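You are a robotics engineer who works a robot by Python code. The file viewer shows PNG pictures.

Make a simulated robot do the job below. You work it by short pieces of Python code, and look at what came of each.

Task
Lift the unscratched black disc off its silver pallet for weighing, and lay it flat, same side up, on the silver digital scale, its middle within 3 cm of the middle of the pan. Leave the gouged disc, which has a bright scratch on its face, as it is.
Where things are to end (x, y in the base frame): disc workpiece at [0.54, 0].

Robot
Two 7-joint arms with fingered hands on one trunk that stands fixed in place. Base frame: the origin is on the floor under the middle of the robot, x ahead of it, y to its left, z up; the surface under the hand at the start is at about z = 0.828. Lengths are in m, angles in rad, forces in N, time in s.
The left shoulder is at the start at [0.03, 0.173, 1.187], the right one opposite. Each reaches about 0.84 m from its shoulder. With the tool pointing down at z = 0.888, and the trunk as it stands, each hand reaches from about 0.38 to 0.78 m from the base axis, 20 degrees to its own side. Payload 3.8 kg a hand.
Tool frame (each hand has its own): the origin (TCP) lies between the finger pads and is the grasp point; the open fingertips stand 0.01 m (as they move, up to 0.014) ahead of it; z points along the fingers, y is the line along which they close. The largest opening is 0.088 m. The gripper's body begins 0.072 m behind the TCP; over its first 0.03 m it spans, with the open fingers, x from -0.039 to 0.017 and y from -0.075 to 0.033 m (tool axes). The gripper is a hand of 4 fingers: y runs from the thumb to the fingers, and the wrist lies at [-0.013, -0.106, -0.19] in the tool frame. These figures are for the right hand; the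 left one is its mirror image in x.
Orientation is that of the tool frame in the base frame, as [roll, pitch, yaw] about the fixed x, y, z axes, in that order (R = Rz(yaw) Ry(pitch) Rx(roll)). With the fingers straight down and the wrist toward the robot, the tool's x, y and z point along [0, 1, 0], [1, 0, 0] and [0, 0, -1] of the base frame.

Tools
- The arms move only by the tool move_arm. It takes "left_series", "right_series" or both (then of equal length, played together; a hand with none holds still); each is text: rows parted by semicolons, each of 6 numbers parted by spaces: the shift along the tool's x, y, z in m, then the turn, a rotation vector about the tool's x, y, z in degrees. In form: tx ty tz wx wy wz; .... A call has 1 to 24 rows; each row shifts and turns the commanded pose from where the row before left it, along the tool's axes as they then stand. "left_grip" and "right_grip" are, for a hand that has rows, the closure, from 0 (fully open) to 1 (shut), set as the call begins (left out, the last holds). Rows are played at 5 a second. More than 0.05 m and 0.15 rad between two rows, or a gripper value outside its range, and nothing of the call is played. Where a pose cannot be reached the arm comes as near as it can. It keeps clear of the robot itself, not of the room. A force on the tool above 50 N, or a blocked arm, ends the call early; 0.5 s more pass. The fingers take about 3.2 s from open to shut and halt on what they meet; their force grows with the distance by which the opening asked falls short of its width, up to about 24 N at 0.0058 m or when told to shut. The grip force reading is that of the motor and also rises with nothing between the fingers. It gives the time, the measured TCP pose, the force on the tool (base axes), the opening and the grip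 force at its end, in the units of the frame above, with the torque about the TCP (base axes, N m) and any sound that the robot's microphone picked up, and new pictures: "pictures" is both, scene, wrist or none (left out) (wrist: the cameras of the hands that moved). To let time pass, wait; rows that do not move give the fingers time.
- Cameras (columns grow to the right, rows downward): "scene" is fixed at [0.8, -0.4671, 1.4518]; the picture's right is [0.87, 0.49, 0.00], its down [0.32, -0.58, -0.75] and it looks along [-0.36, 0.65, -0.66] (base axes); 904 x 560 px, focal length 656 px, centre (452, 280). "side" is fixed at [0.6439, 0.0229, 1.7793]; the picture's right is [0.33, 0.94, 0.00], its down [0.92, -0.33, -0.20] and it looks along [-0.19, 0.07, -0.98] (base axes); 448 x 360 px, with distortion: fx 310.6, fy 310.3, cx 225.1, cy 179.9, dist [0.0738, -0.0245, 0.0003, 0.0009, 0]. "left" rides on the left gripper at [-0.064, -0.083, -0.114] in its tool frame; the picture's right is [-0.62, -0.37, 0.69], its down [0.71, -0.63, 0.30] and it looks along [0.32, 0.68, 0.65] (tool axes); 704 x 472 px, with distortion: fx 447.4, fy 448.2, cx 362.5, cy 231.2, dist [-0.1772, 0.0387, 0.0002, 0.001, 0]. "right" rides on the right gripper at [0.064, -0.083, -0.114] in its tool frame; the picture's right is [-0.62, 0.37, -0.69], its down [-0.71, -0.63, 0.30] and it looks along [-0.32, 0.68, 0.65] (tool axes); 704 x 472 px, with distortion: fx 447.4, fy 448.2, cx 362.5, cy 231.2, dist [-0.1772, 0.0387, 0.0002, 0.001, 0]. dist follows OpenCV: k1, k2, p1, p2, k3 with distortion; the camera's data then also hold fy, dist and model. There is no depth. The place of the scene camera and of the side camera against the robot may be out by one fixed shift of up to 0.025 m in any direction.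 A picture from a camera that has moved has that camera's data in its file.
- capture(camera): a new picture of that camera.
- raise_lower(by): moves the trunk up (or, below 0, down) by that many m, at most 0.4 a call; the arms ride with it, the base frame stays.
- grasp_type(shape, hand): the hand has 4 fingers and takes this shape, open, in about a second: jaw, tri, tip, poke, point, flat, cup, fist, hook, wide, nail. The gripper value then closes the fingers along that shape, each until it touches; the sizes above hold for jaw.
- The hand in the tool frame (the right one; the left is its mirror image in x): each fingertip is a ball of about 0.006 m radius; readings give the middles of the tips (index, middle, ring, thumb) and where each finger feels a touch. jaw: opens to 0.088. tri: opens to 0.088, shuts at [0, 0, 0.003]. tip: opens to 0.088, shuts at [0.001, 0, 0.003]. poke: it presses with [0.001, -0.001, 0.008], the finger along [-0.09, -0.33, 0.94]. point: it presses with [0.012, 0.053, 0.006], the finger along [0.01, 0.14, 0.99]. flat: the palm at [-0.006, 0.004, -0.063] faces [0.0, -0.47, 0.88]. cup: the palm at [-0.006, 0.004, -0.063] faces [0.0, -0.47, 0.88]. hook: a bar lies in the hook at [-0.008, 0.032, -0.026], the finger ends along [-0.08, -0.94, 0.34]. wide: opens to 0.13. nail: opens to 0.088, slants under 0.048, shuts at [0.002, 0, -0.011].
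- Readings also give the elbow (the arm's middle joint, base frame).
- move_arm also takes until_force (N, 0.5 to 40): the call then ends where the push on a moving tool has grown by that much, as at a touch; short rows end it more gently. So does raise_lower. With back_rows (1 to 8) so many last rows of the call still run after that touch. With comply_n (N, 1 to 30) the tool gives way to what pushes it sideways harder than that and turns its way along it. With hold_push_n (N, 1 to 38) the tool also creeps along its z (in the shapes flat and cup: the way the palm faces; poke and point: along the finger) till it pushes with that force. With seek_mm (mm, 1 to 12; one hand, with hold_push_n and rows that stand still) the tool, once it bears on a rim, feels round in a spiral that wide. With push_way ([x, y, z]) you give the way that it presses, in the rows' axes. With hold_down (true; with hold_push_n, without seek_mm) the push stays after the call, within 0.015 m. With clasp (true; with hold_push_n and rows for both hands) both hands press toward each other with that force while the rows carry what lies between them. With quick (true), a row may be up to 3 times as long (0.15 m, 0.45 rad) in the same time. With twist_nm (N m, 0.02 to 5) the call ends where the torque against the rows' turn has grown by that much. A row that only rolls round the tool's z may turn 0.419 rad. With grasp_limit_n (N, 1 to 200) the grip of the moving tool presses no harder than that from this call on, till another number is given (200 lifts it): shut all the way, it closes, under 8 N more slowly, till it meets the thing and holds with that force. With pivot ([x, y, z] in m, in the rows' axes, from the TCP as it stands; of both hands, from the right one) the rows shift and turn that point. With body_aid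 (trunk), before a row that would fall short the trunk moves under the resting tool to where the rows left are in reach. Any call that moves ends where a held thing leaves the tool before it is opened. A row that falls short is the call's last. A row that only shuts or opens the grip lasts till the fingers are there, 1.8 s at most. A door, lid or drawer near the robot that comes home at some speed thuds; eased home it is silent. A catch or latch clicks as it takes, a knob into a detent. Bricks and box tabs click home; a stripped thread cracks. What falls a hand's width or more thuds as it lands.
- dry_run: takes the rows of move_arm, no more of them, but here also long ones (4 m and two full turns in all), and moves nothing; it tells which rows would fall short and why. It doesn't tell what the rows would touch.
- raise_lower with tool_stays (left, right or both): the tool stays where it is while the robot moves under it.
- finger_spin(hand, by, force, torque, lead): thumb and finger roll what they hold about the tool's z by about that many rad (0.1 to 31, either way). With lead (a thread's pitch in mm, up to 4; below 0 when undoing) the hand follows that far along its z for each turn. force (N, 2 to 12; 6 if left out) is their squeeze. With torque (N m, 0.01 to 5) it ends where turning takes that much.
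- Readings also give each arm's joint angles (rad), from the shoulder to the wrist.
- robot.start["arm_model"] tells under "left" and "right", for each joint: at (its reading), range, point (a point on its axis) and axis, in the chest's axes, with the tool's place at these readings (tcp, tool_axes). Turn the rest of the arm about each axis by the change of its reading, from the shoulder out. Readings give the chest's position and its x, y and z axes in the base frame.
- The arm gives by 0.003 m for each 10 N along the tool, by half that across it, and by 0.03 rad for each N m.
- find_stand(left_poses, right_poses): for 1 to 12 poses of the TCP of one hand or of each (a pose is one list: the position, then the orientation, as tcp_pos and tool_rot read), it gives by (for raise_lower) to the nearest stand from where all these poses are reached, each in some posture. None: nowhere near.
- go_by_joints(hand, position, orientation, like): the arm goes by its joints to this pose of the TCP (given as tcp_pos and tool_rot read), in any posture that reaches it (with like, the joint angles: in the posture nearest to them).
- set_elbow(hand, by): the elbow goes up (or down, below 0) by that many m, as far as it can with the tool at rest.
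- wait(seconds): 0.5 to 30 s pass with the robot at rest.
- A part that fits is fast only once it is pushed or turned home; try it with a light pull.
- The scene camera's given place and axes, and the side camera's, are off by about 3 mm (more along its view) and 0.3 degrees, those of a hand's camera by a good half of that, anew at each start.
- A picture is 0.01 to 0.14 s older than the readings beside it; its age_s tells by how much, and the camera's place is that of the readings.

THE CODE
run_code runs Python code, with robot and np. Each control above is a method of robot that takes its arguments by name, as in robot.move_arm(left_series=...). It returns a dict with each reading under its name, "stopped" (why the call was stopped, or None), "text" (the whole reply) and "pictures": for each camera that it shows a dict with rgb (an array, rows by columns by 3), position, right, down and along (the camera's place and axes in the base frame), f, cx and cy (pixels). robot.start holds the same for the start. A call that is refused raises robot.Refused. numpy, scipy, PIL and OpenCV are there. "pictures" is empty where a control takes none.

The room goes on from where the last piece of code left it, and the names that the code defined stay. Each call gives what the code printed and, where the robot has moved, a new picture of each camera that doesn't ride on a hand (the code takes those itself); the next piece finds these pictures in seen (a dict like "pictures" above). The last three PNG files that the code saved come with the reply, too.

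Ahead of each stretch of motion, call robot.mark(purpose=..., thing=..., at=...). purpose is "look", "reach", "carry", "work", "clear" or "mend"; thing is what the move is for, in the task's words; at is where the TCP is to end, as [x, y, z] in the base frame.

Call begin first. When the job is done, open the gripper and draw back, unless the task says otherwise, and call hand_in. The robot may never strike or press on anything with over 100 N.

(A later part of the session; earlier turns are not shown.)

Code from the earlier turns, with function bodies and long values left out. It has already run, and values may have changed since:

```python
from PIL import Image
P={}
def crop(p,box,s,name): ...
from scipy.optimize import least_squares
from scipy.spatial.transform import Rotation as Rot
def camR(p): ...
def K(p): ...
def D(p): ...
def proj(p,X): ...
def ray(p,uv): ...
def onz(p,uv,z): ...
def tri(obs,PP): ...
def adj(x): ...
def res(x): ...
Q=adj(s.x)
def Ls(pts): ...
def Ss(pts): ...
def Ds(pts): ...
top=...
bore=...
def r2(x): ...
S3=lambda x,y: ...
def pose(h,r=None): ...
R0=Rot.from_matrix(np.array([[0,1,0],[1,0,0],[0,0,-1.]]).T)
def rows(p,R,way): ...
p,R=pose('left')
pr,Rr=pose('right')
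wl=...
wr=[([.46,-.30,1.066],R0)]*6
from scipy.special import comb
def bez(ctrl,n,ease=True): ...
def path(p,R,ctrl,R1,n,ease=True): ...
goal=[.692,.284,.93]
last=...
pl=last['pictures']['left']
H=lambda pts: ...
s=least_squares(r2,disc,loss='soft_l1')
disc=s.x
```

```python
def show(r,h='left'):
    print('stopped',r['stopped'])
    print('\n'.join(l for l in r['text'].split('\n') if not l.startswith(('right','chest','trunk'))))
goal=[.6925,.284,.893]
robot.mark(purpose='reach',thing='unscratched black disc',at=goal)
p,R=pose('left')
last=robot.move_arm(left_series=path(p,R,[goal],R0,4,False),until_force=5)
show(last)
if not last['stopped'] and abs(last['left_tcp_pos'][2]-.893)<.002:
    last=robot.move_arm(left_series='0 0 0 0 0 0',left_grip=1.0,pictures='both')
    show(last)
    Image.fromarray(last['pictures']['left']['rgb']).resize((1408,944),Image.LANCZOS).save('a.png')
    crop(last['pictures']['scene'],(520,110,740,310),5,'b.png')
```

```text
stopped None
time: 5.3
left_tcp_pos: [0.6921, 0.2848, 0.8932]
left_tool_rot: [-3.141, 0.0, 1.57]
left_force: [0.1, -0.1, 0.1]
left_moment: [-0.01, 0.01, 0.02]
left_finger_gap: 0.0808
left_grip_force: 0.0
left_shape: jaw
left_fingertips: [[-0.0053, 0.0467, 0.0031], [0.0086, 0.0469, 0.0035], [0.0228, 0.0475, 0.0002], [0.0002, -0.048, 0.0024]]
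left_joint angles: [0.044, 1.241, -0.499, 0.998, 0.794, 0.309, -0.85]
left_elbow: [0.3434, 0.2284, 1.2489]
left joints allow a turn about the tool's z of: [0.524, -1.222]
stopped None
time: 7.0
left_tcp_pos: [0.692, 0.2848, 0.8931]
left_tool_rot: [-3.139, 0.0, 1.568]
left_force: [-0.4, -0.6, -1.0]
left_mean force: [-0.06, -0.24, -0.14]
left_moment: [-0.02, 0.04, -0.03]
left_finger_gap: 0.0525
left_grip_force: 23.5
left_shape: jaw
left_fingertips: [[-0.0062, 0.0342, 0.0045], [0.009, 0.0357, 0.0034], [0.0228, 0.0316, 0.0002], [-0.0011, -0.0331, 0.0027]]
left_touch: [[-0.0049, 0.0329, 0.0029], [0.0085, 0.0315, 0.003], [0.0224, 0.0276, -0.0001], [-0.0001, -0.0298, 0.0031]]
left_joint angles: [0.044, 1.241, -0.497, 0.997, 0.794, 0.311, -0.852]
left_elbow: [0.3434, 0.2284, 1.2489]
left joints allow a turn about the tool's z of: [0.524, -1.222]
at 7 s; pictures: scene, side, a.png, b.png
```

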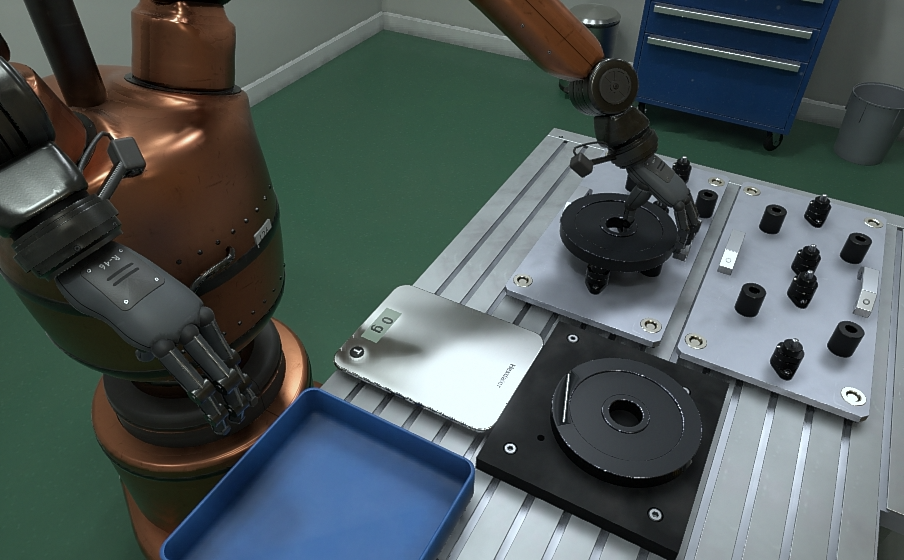

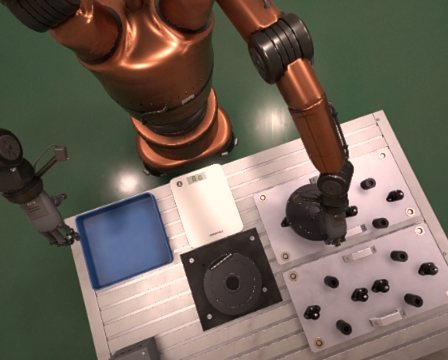

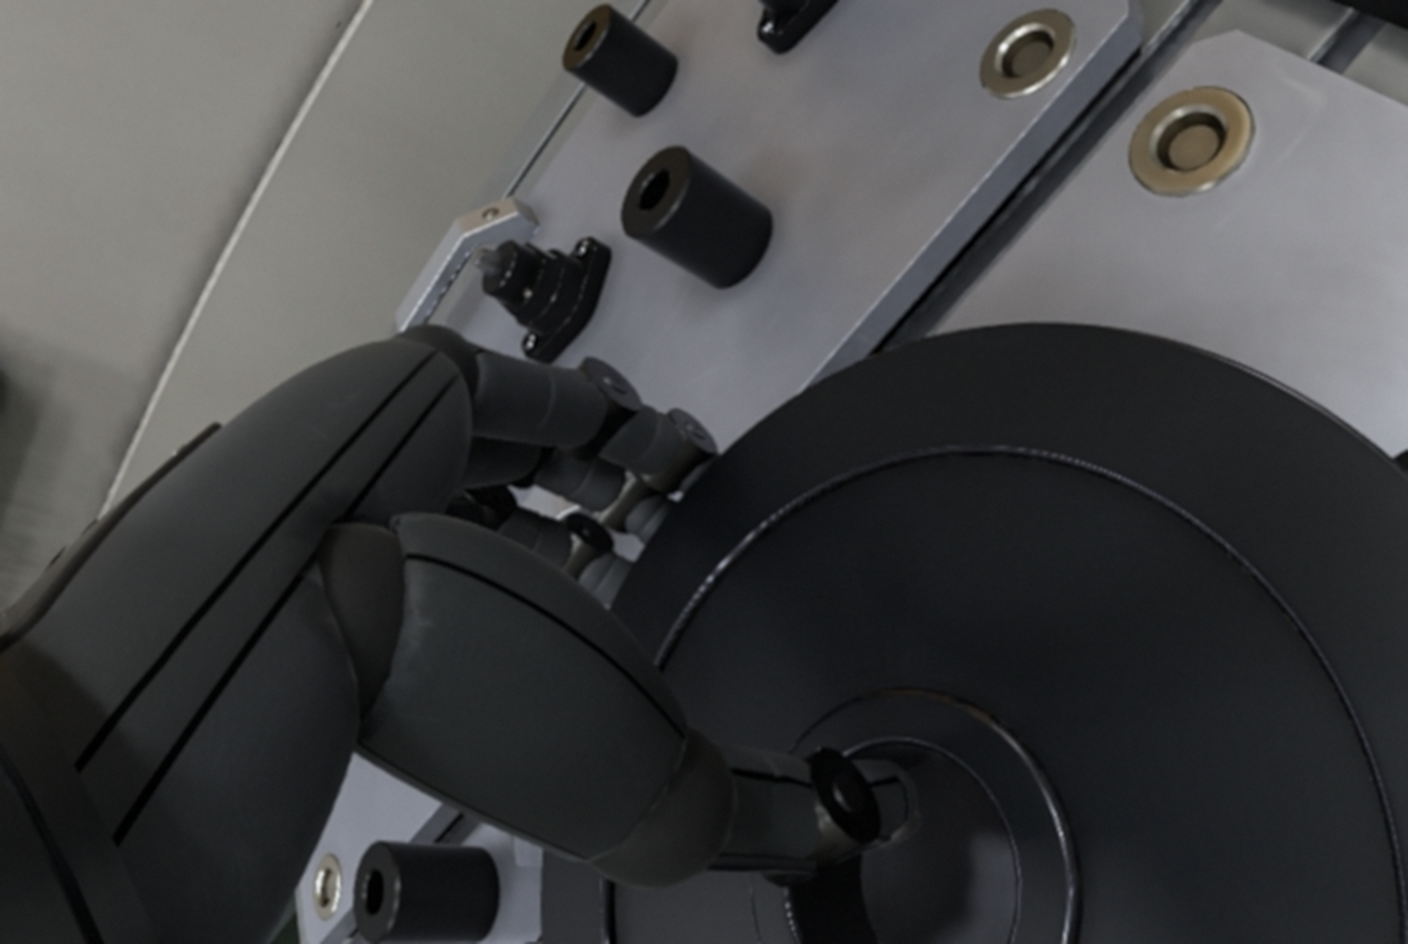

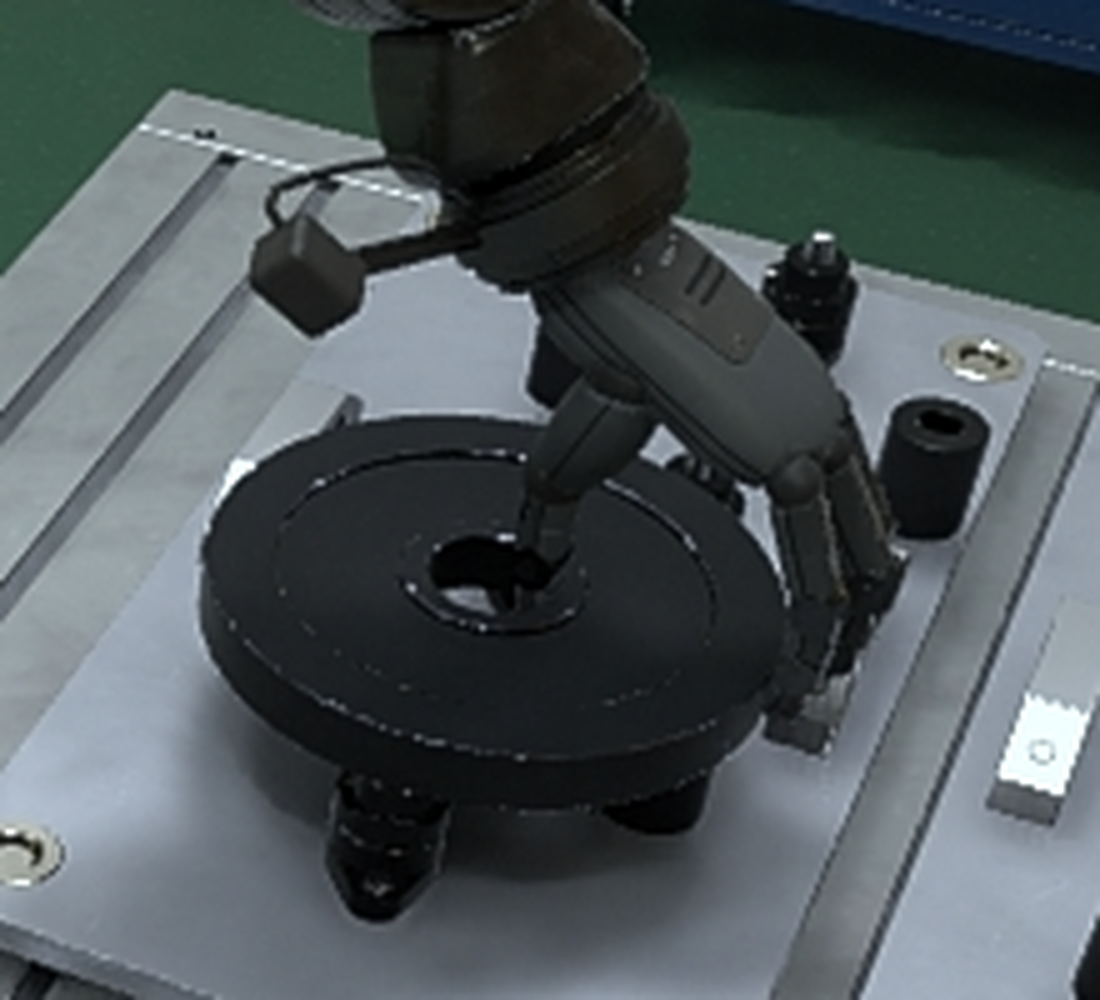

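```python
pg=last['pictures']['left']; grasp=last
p,R=pose('left')
goal=p+[0,0,.016]
robot.mark(purpose='carry',thing='unscratched black disc',at=list(goal))
last=robot.move_arm(left_series='0 0 -0.002 0 0 0; 0 0 -0.004 0 0 0; 0 0 -0.005 0 0 0; 0 0 -0.005 0 0 0',pictures='both')
show(last)
Image.fromarray(last['pictures']['left']['rgb']).resize((1408,944),Image.LANCZOS).save('a.png')
crop(last['pictures']['scene'],(520,110,740,310),5,'b.png')
```

```text
stopped None
time: 8.2
left_tcp_pos: [0.6919, 0.2831, 0.9054]
left_tool_rot: [3.132, -0.001, 1.569]
left_force: [-0.5, -0.4, -9.2]
left_moment: [0.02, -0.38, -0.05]
left_finger_gap: 0.0497
left_grip_force: 23.1
left_shape: jaw
left_fingertips: [[-0.0062, 0.0342, 0.0045], [0.0092, 0.0338, 0.0028], [0.0231, 0.0306, 0.0007], [-0.0017, -0.0328, 0.0035]]
left_touch: [[-0.0057, 0.0323, 0.0044], [0.009, 0.0304, 0.0033], [0.0219, 0.0279, 0.001], [-0.0001, -0.0296, 0.0021]]
left_joint angles: [0.035, 1.206, -0.489, 1.031, 0.791, 0.298, -0.86]
left_elbow: [0.3411, 0.232, 1.2579]
left joints allow a turn about the tool's z of: [0.698, -1.222]
at 8 s; pictures: scene, side, a.png, b.png
```

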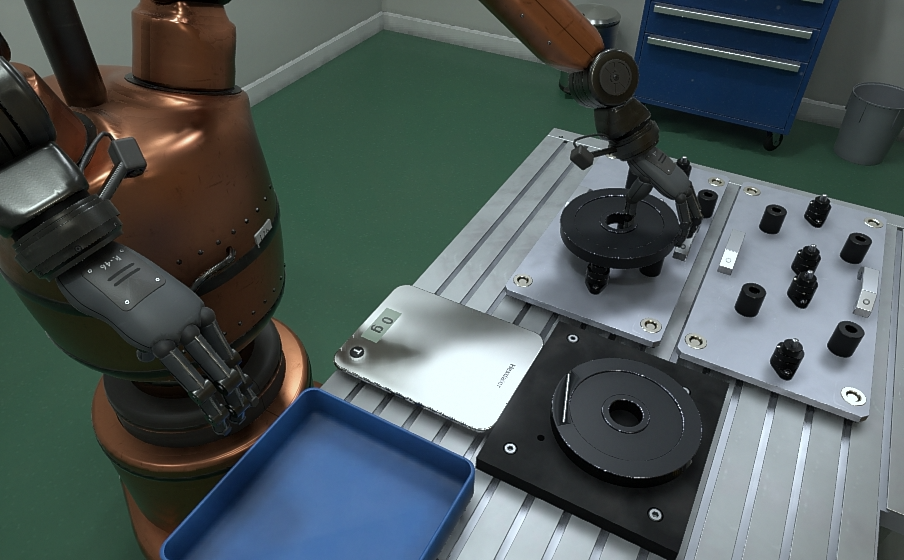

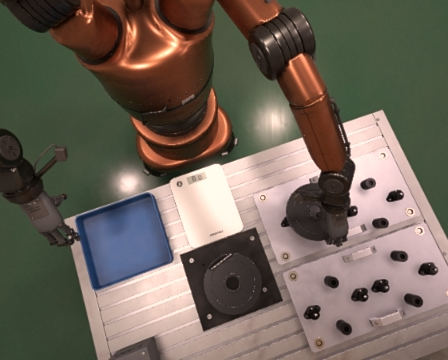

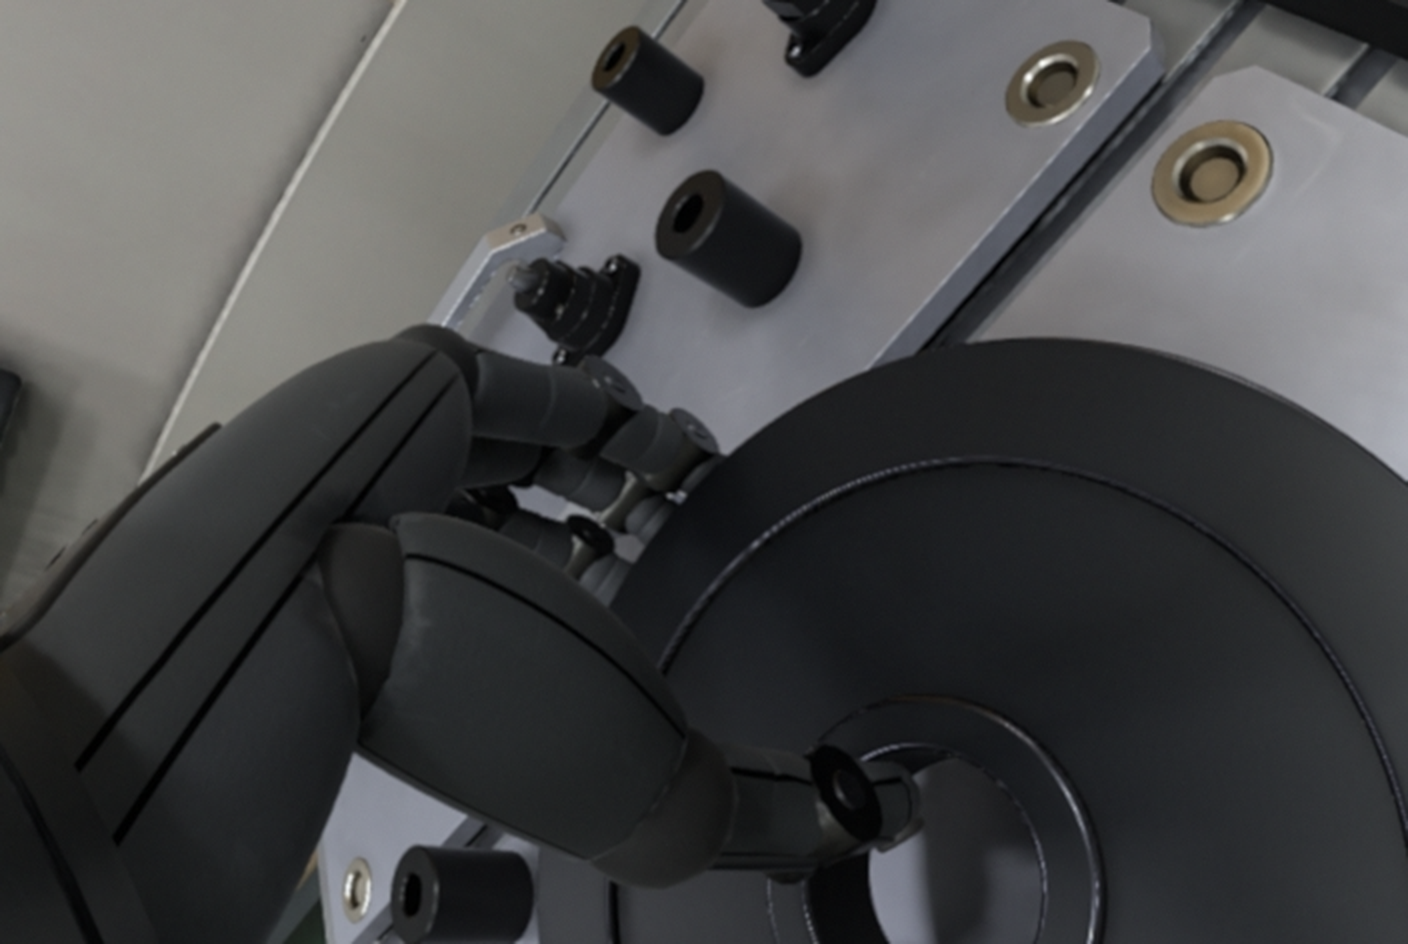

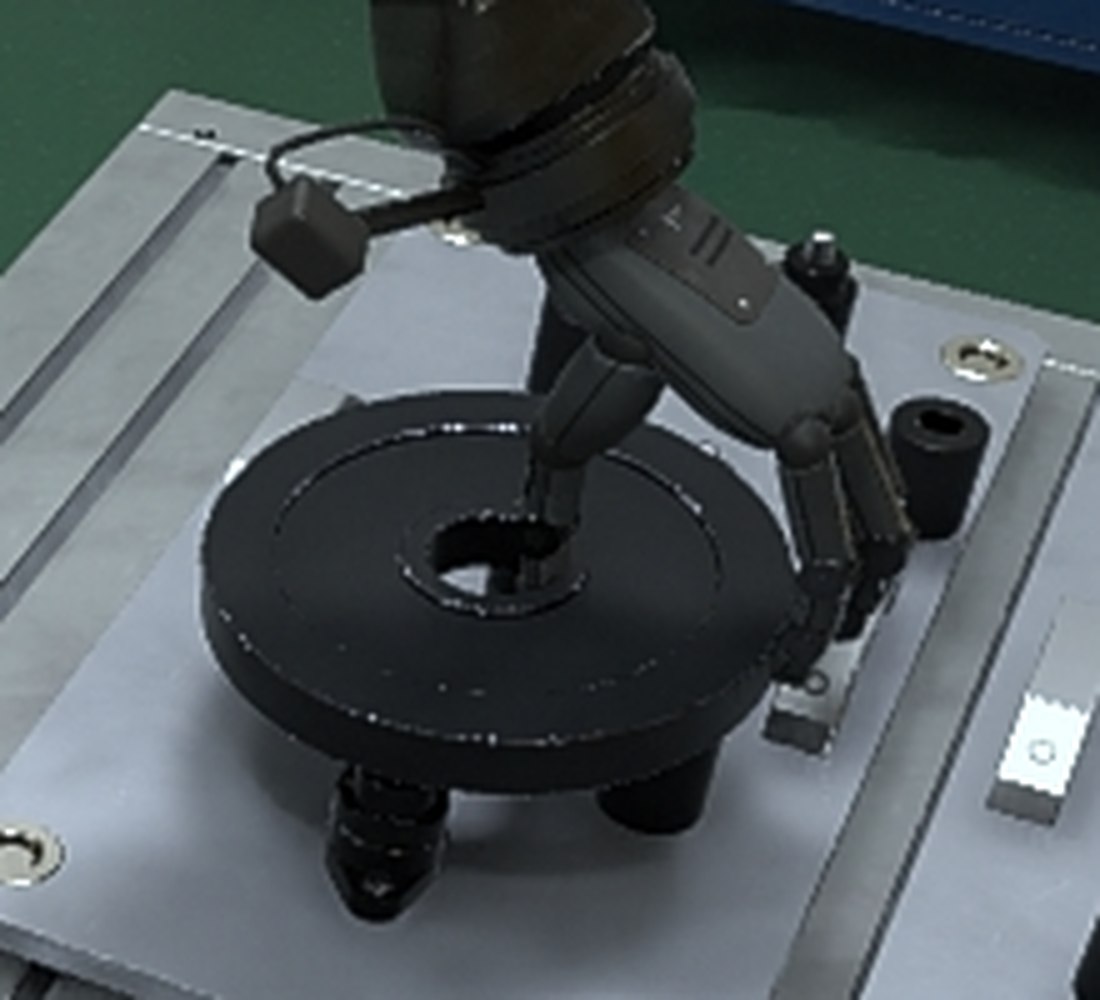

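```python
p1=last['pictures']['left']; lift1=last
p,R=pose('left')
goal=p+[0,0,.03]
robot.mark(purpose='carry',thing='unscratched black disc',at=list(goal))
last=robot.move_arm(left_series='0 0 -0.004 0 0 0; 0 0 -0.008 0 0 0; 0 0 -0.010 0 0 0; 0 0 -0.008 0 0 0',pictures='both')
show(last)
Image.fromarray(last['pictures']['left']['rgb']).resize((1408,944),Image.LANCZOS).save('a.png')
crop(last['pictures']['scene'],(520,110,740,310),5,'b.png')
```

```text
stopped None
time: 10.1
left_tcp_pos: [0.6913, 0.2846, 0.9372]
left_tool_rot: [3.14, 0.0, 1.572]
left_force: [0.5, -0.6, -9.2]
left_moment: [0.01, -0.44, 0.01]
left_finger_gap: 0.0496
left_grip_force: 24.0
left_shape: jaw
left_fingertips: [[-0.0062, 0.0342, 0.0045], [0.0092, 0.0338, 0.0028], [0.0231, 0.0306, 0.0007], [0.0001, -0.0325, 0.0033]]
left_touch: [[-0.0043, 0.0316, 0.0039], [0.0094, 0.0305, 0.0035], [0.0219, 0.0275, 0.0009], [0.0007, -0.0302, 0.002]]
left_joint angles: [-0.014, 1.148, -0.541, 1.061, 0.764, 0.349, -0.806]
left_elbow: [0.3362, 0.2232, 1.2809]
left joints allow a turn about the tool's z of: [0.698, -1.222]
at 10 s; pictures: scene, side, a.png, b.png
```

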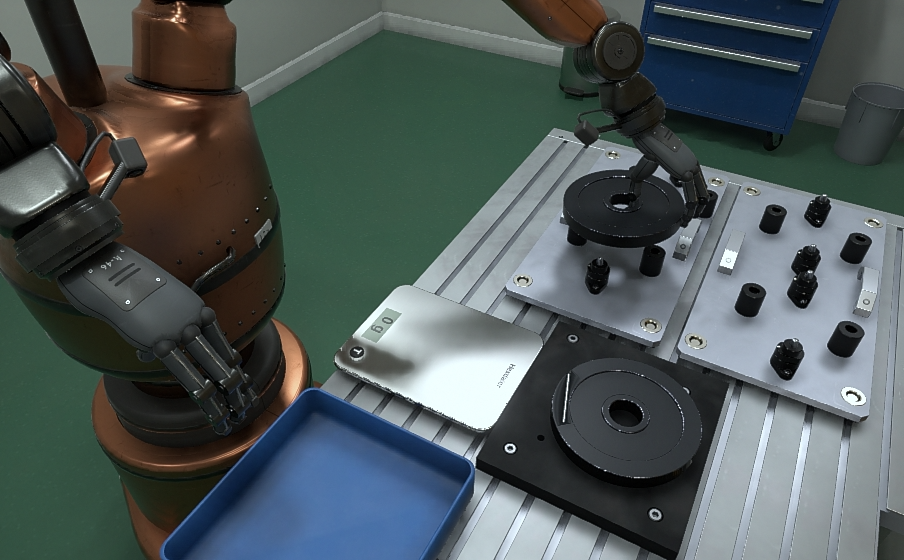

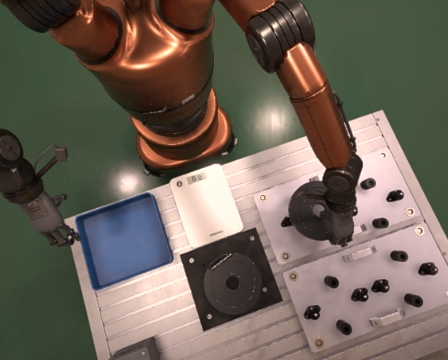

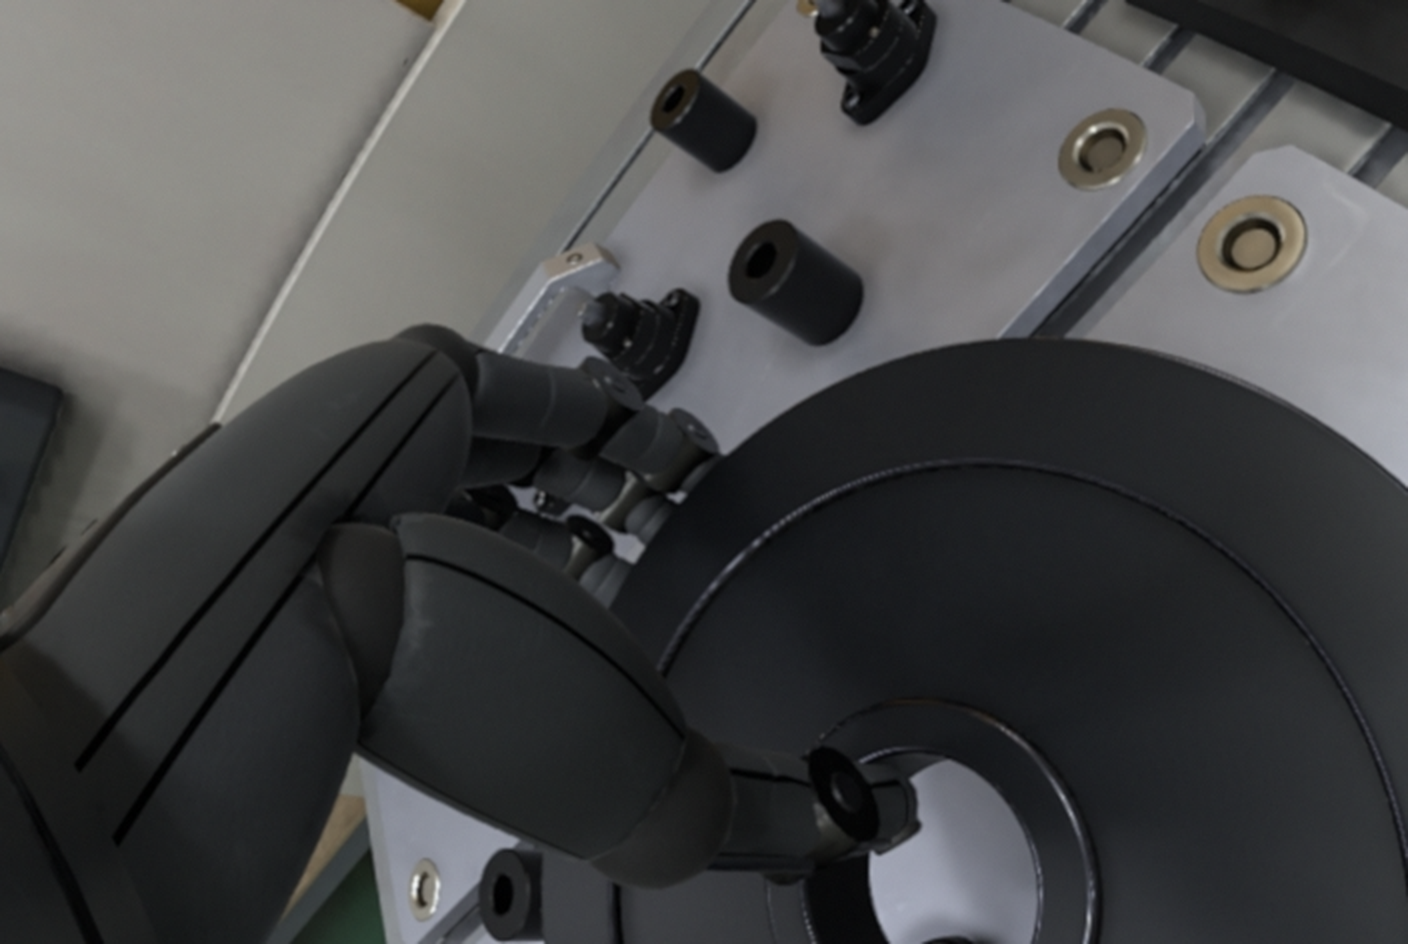

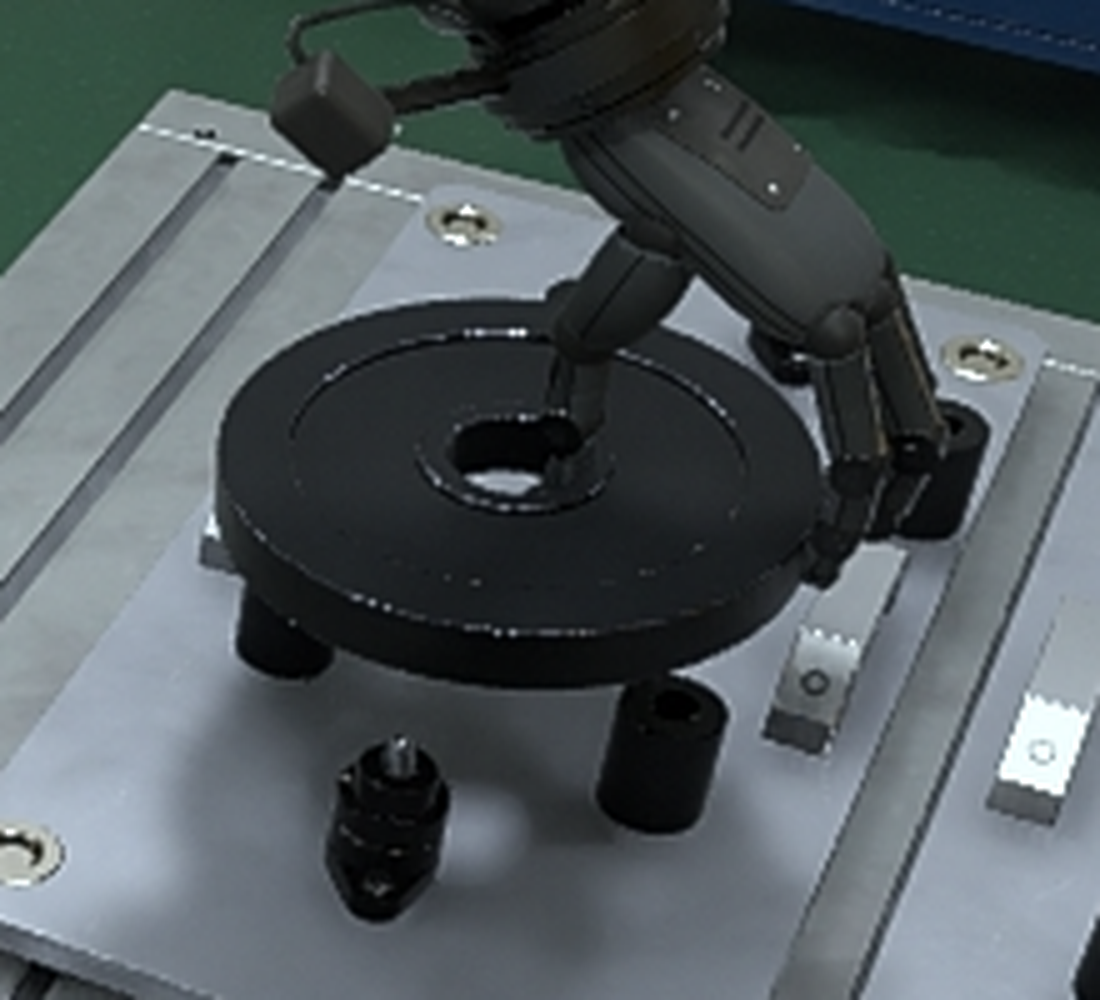

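```python
def fitdisc(obs,x0):
    def rr(x):
        c=x[:3]; n=np.array([x[3],x[4],1.]); n/=np.linalg.norm(n); r=[]
        for cam,pts,rad,w in obs:
            for uv in pts:
                d=ray(cam,uv); X=cam['position']+d*((c-cam['position'])@n)/(d@n)
                r.append(w*(np.linalg.norm(X-c)-rad))
        return np.array(r)*1000
    s=least_squares(rr,x0,loss='soft_l1'); return s.x,np.round(s.fun,1)
# ring radii from the picture at the grasp (disc level)
rad=lambda pts:[round(np.hypot(*(onz(pg,uv,disc[2])[:2]-disc[:2])),4) for uv in H(pts)]
g_out=[(1040,322),(880,352),(715,457),(1260,374),(1400,462),(612,608),(542,900)]
g_ring=[(990,450),(765,525),(715,575),(1130,482),(1300,625),(1398,860),(610,920)]
g_hub=[(915,690),(1020,748),(1060,825),(1075,900)]
print(rad(g_out),rad(g_ring),rad(g_hub))
ro,rg,rh=[np.mean(rad(g)) for g in (g_out,g_ring,g_hub)]
S5=lambda pts:[(520+x/5,110+y/5) for x,y in pts]
print(fitdisc([(pg,H(g_out),ro,1),(pg,H(g_ring),rg,1),(pg,H(g_hub),rh,1),(Q['scene'],S5([(232,627),(360,728),(480,755),(620,749),(712,712),(450,415),(203,560)]),.079,.4)],[.644,.283,.9,0,0]))
pl=last['pictures']['left']
xd,f=fitdisc([(pl,H([(1040,338),(870,371),(720,457),(1260,386),(1400,486),(612,608),(543,900)]),ro,1),(pl,H([(975,461),(780,524),(715,587),(1170,514),(1310,645),(1402,840),(618,920)]),rg,1),(pl,H([(925,700),(1045,762),(1082,830),(1097,900)]),rh,1),(Q['scene'],S5([(245,515),(372,602),(510,632),(640,624),(735,590),(480,298),(219,440)]),.079,.4)],[.644,.283,.94,0,0])
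print(xd,f)
```

```text
[np.float64(0.0804), np.float64(0.0805), np.float64(0.0811), np.float64(0.0802), np.float64(0.0808), np.float64(0.0798), np.float64(0.0804)] [np.float64(0.0606), np.float64(0.0609), np.float64(0.0608), np.float64(0.061), np.float64(0.0611), np.float64(0.0612), np.float64(0.0599)] [np.float64(0.0255), np.float64(0.0255), np.float64(0.0254), np.float64(0.026)]
(array([ 0.64329339,  0.2826398 ,  0.89903071, -0.01224842, -0.00240898]), array([ 0.1,  0.1,  0.5, -0.2,  0.2, -0.8,  0.1, -0.1,  0.2,  0.1,  0.2,
       -0. , -0. , -0.5,  0. , -0.4, -0.8, -0.3,  0. ,  1.3,  0.6, -0.2,
       -0.9,  0.4,  0.5]))
[ 0.64363288  0.28314137  0.9395497  -0.07322856 -0.03038364] [-0.1 -0.5  0.8  0.3 -0.4 -0.7  0.4  0.3  0.5  0.1  0.1 -0.4 -0.  -0.8
  0.1 -0.  -0.3  0.   0.2  0.1  0.3  0.  -0.5  0.3  0.7]
at 10 s; pictures: none, as the robot has not moved
```

```python
p,R=pose('left')
R1=Rot.from_rotvec(np.array([-.028,.061,0])*.75)*R
goal=np.array([.5855,.001,.877])
ctrl=[[.62,.08,.955],[.5855,.001,.945],goal]
print(np.round(bez([p]+ctrl,16)[0],3))
ser=path(p,R,ctrl,R1,16)
d=robot.dry_run(left_series=ser)['text']; print(d)
if d.startswith('every row'):
    robot.mark(purpose='carry',thing='unscratched black disc',at=[.5855,.001,.863])
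    last=robot.move_arm(left_series=ser,pictures='both')
    show(last)
    Image.fromarray(last['pictures']['left']['rgb']).resize((1408,944),Image.LANCZOS).save('a.png')
    crop(last['pictures']['scene'],(320,230,580,450),4,'b.png')
```

```text
[[0.69  0.282 0.937]
 [0.687 0.273 0.938]
 [0.682 0.258 0.939]
 [0.675 0.238 0.941]
 [0.666 0.214 0.942]
 [0.657 0.187 0.944]
 [0.646 0.157 0.945]
 [0.634 0.126 0.945]
 [0.623 0.096 0.943]
 [0.612 0.066 0.939]
 [0.602 0.04  0.932]
 [0.593 0.019 0.92 ]
 [0.588 0.007 0.904]
 [0.586 0.002 0.89 ]
 [0.586 0.001 0.88 ]
 [0.586 0.001 0.877]]
every row is in reach
left fingertips at the last pose, as now bent (base frame): [[0.62, -0.005, 0.873], [0.619, 0.009, 0.874], [0.616, 0.023, 0.877], [0.552, 0.0, 0.877]]
stopped stopped in row 16 (left hand): the held thing left the tool; the commanded pose is now the measured one
time: 13.5
left_tcp_pos: [0.5863, -0.0008, 0.8783]
left_tool_rot: [-3.098, 0.02, 1.575]
left_force: [-0.8, -0.5, 0.2]
left_moment: [0.01, -0.01, 0.02]
left_finger_gap: 0.0207
left_grip_force: 0.1
left_shape: jaw
left_fingertips: [[-0.0049, 0.016, 0.0028], [0.0087, 0.0204, 0.0029], [0.0236, 0.0258, -0.0004], [-0.0014, -0.0069, 0.0]]
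left_joint angles: [-0.611, 1.271, -0.546, 1.532, 0.852, -0.044, -0.414]
left_elbow: [0.3014, 0.0388, 1.308]
left joints allow a turn about the tool's z of: [1.745, -1.396]
stopped in row 16 (left hand): the held thing left the tool; the commanded pose is now the measured one
at 14 s; pictures: scene, side, a.png, b.png
```

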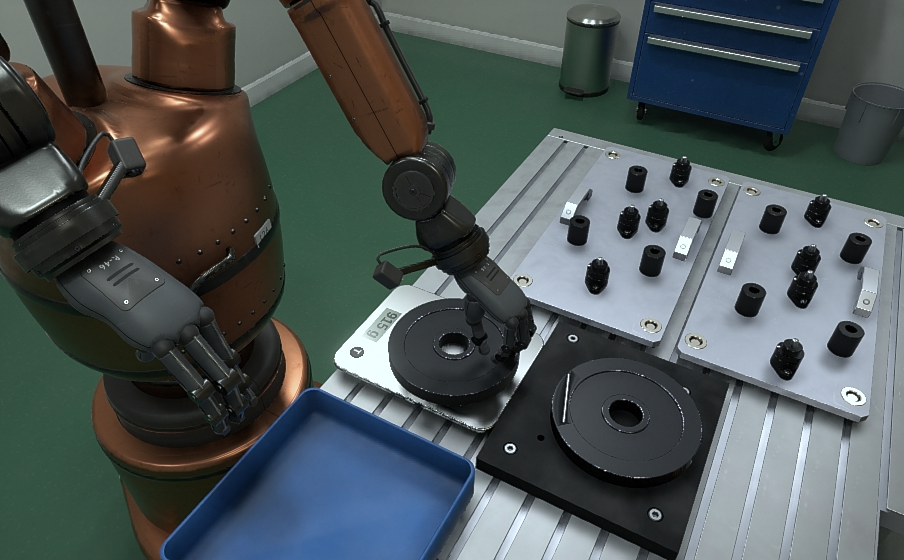

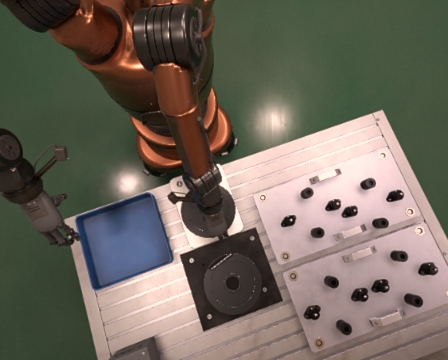

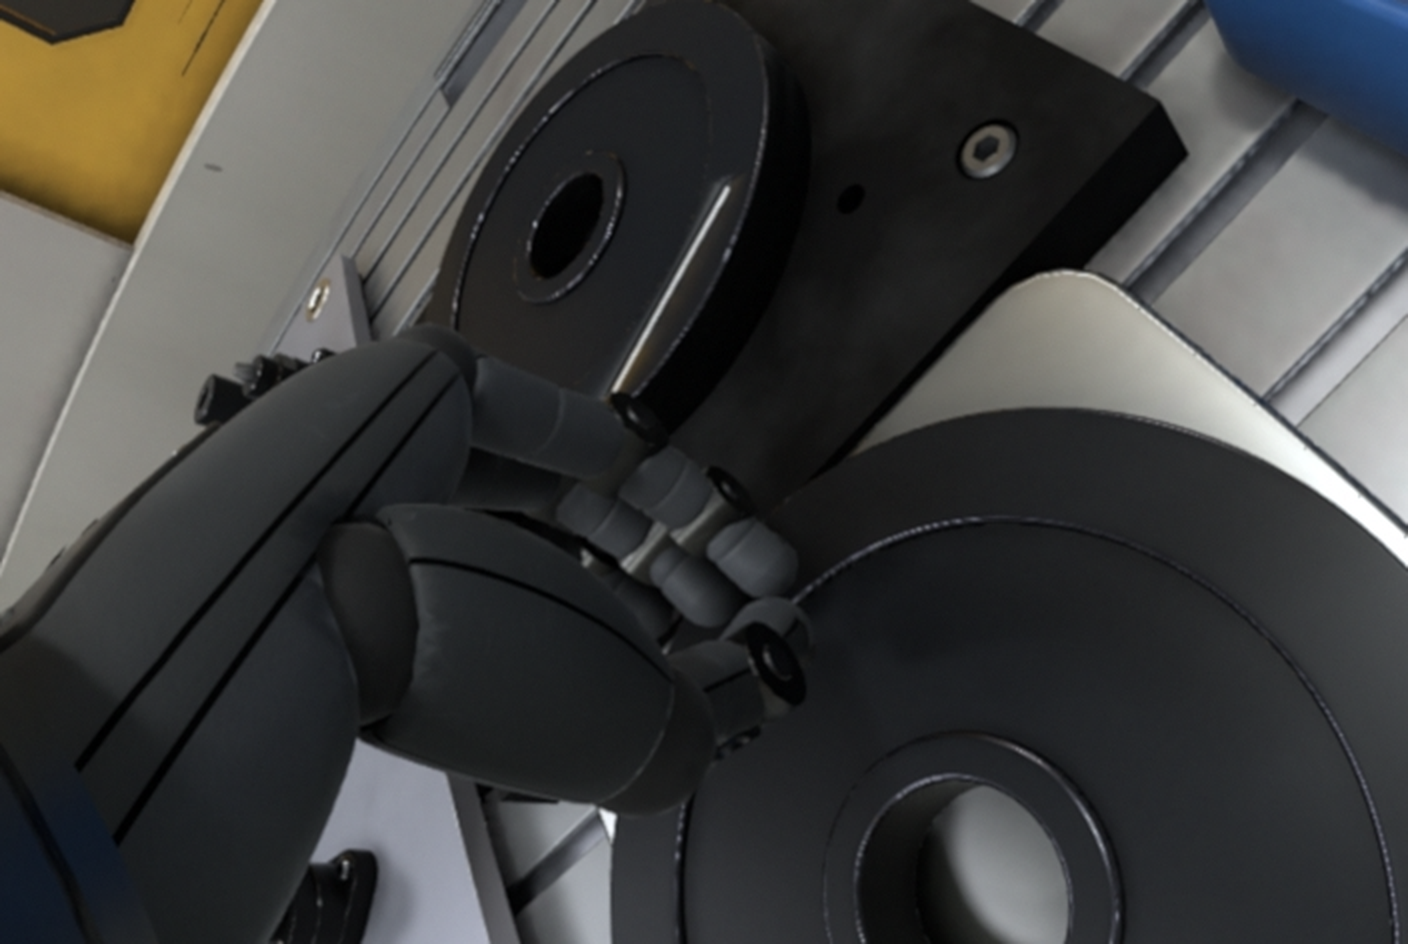

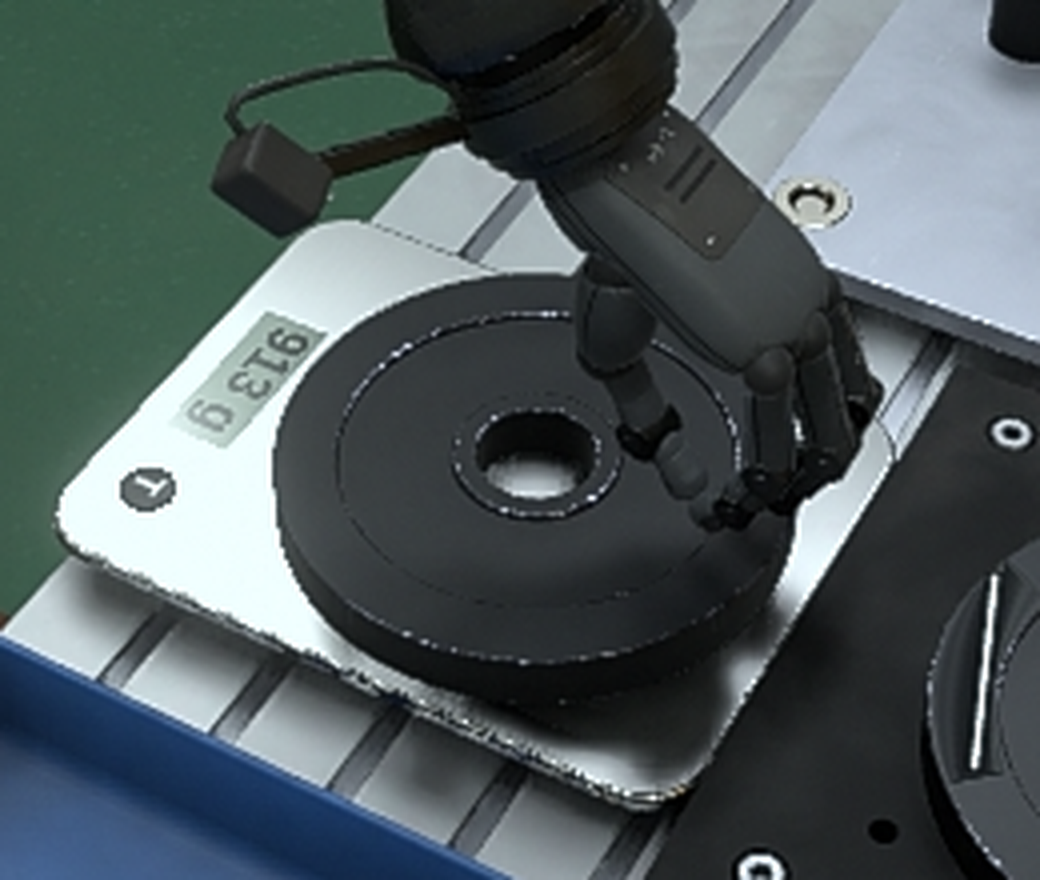

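```python
pl=last['pictures']['left']
S4=lambda pts:[(320+x/4,230+y/4) for x,y in pts]
xd,f=fitdisc([(pl,H([(1050,407),(860,452),(1270,466),(1400,562),(615,830),(612,920)]),ro,1),(pl,H([(1000,518),(850,563),(1200,582),(1330,720),(1392,900),(679,860)]),rg,1),(pl,H([(970,733),(1070,778),(1112,850),(1120,910)]),rh,1),(Q['scene'],S4([(325,570),(412,636),(525,661),(630,652),(690,632),(520,273),(274,450)]),.079,.4)],[.54,0,.87,0,0])
print(xd,f)
print(onz(Q['scene'],S4([(147,488)])[0],.848),onz(Q['scene'],S3(110,276),.848))
```

```text
[ 0.53607672  0.00279661  0.8642226   0.00445648 -0.00696385] [ 0.1  0.4 -0.4 -0.2  0.1 -0.1  0.2 -0.1 -0.3 -0.1  0.2  0.  -0.3  0.4
  0.4  0.2 -1.  -0.3 -0.2  0.2  0.6  0.2  0.3]
[ 0.43108218 -0.05472902  0.848     ] [ 0.43099285 -0.05477877  0.848     ]
at 14 s; pictures: none, as the robot has not moved
```

```python
p,R=pose('left')
goal=[.55,.08,1.03]
robot.mark(purpose='clear',thing='unscratched black disc',at=goal)
last=robot.move_arm(left_series=path(p,R,[p+[0,0,.1],goal],R0,8),left_grip=0.0,pictures='scene')
show(last)
ps=last['pictures']['scene']
crop(ps,(320,260,750,560),3,'a.png')
```

```text
stopped None
time: 16.2
left_tcp_pos: [0.5473, 0.0794, 1.0307]
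left_tool_rot: [-3.139, 0.006, 1.574]
left_force: [-0.7, 0.7, -0.3]
left_moment: [-0.03, 0.0, -0.02]
left_finger_gap: 0.087
left_grip_force: 0.1
left_shape: jaw
left_fingertips: [[-0.0055, 0.0479, 0.0032], [0.0103, 0.0487, 0.0039], [0.023, 0.0507, 0.0003], [0.0003, -0.0499, 0.0015]]
left_joint angles: [-0.754, 0.806, -0.726, 1.892, 0.731, 0.031, -0.487]
left_elbow: [0.2241, 0.098, 1.4323]
left joints allow a turn about the tool's z of: [2.618, -2.443]
at 16 s; pictures: scene, side, a.png
```

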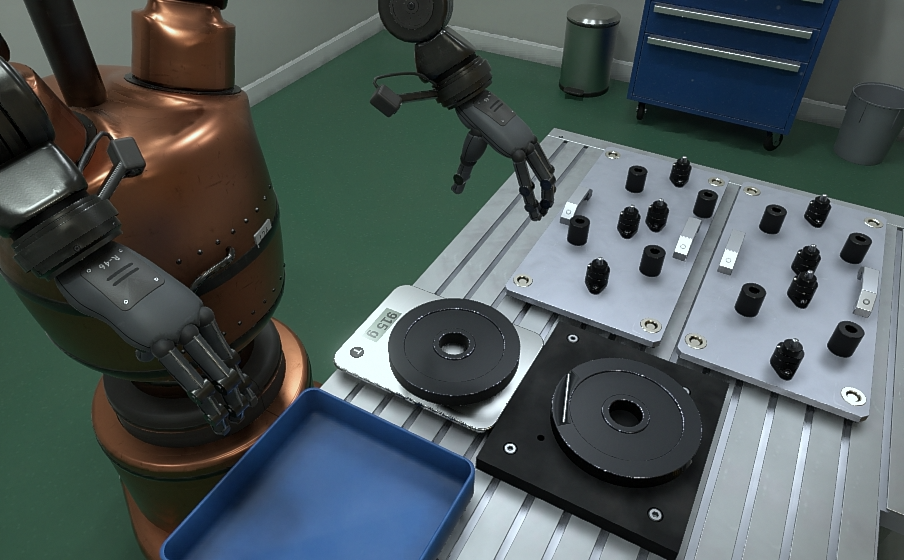

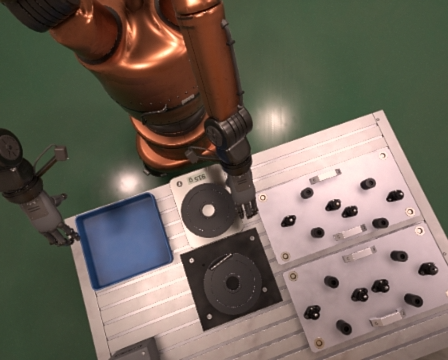

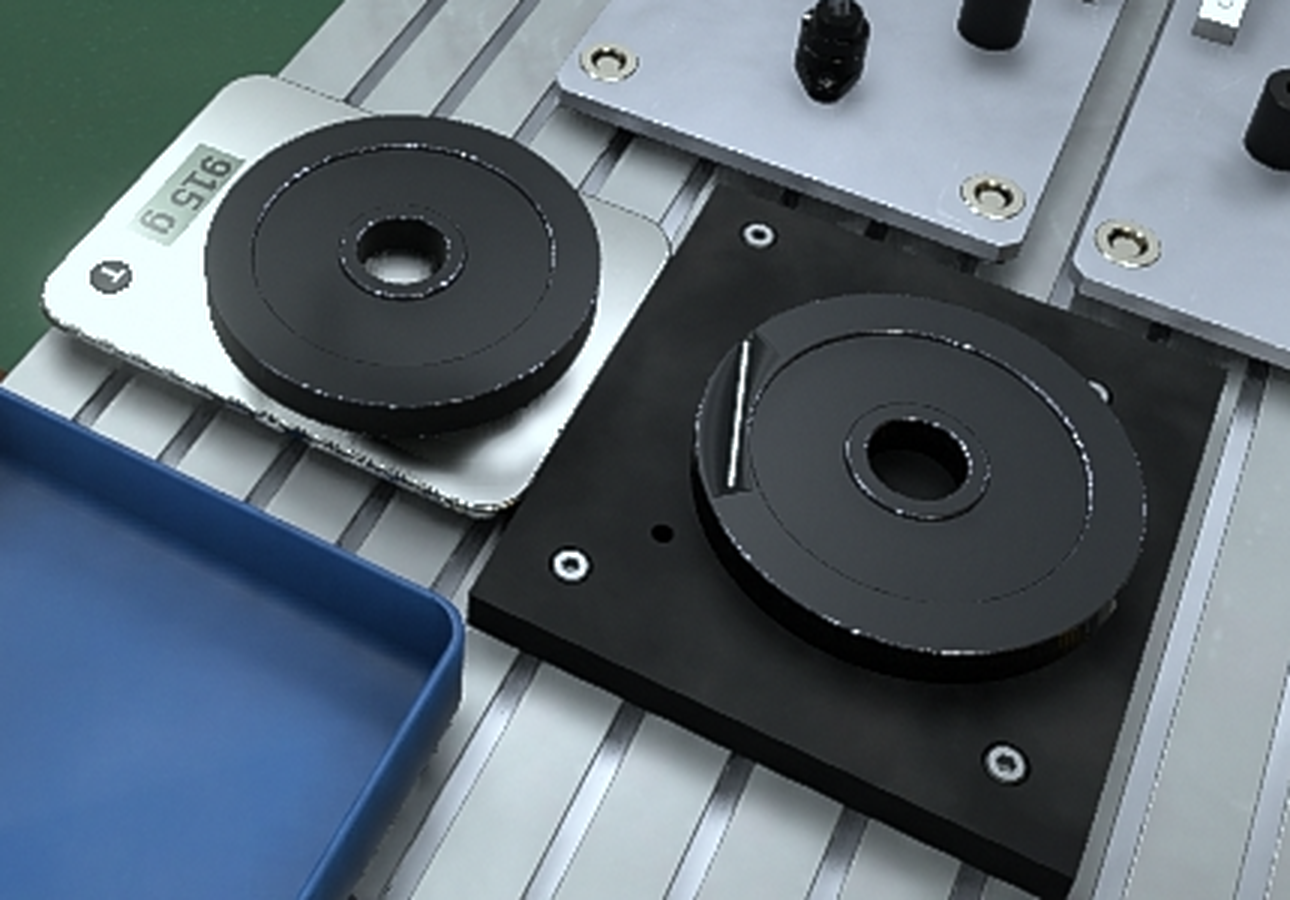

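Request:
hand_in()

```text
Handed in.
```

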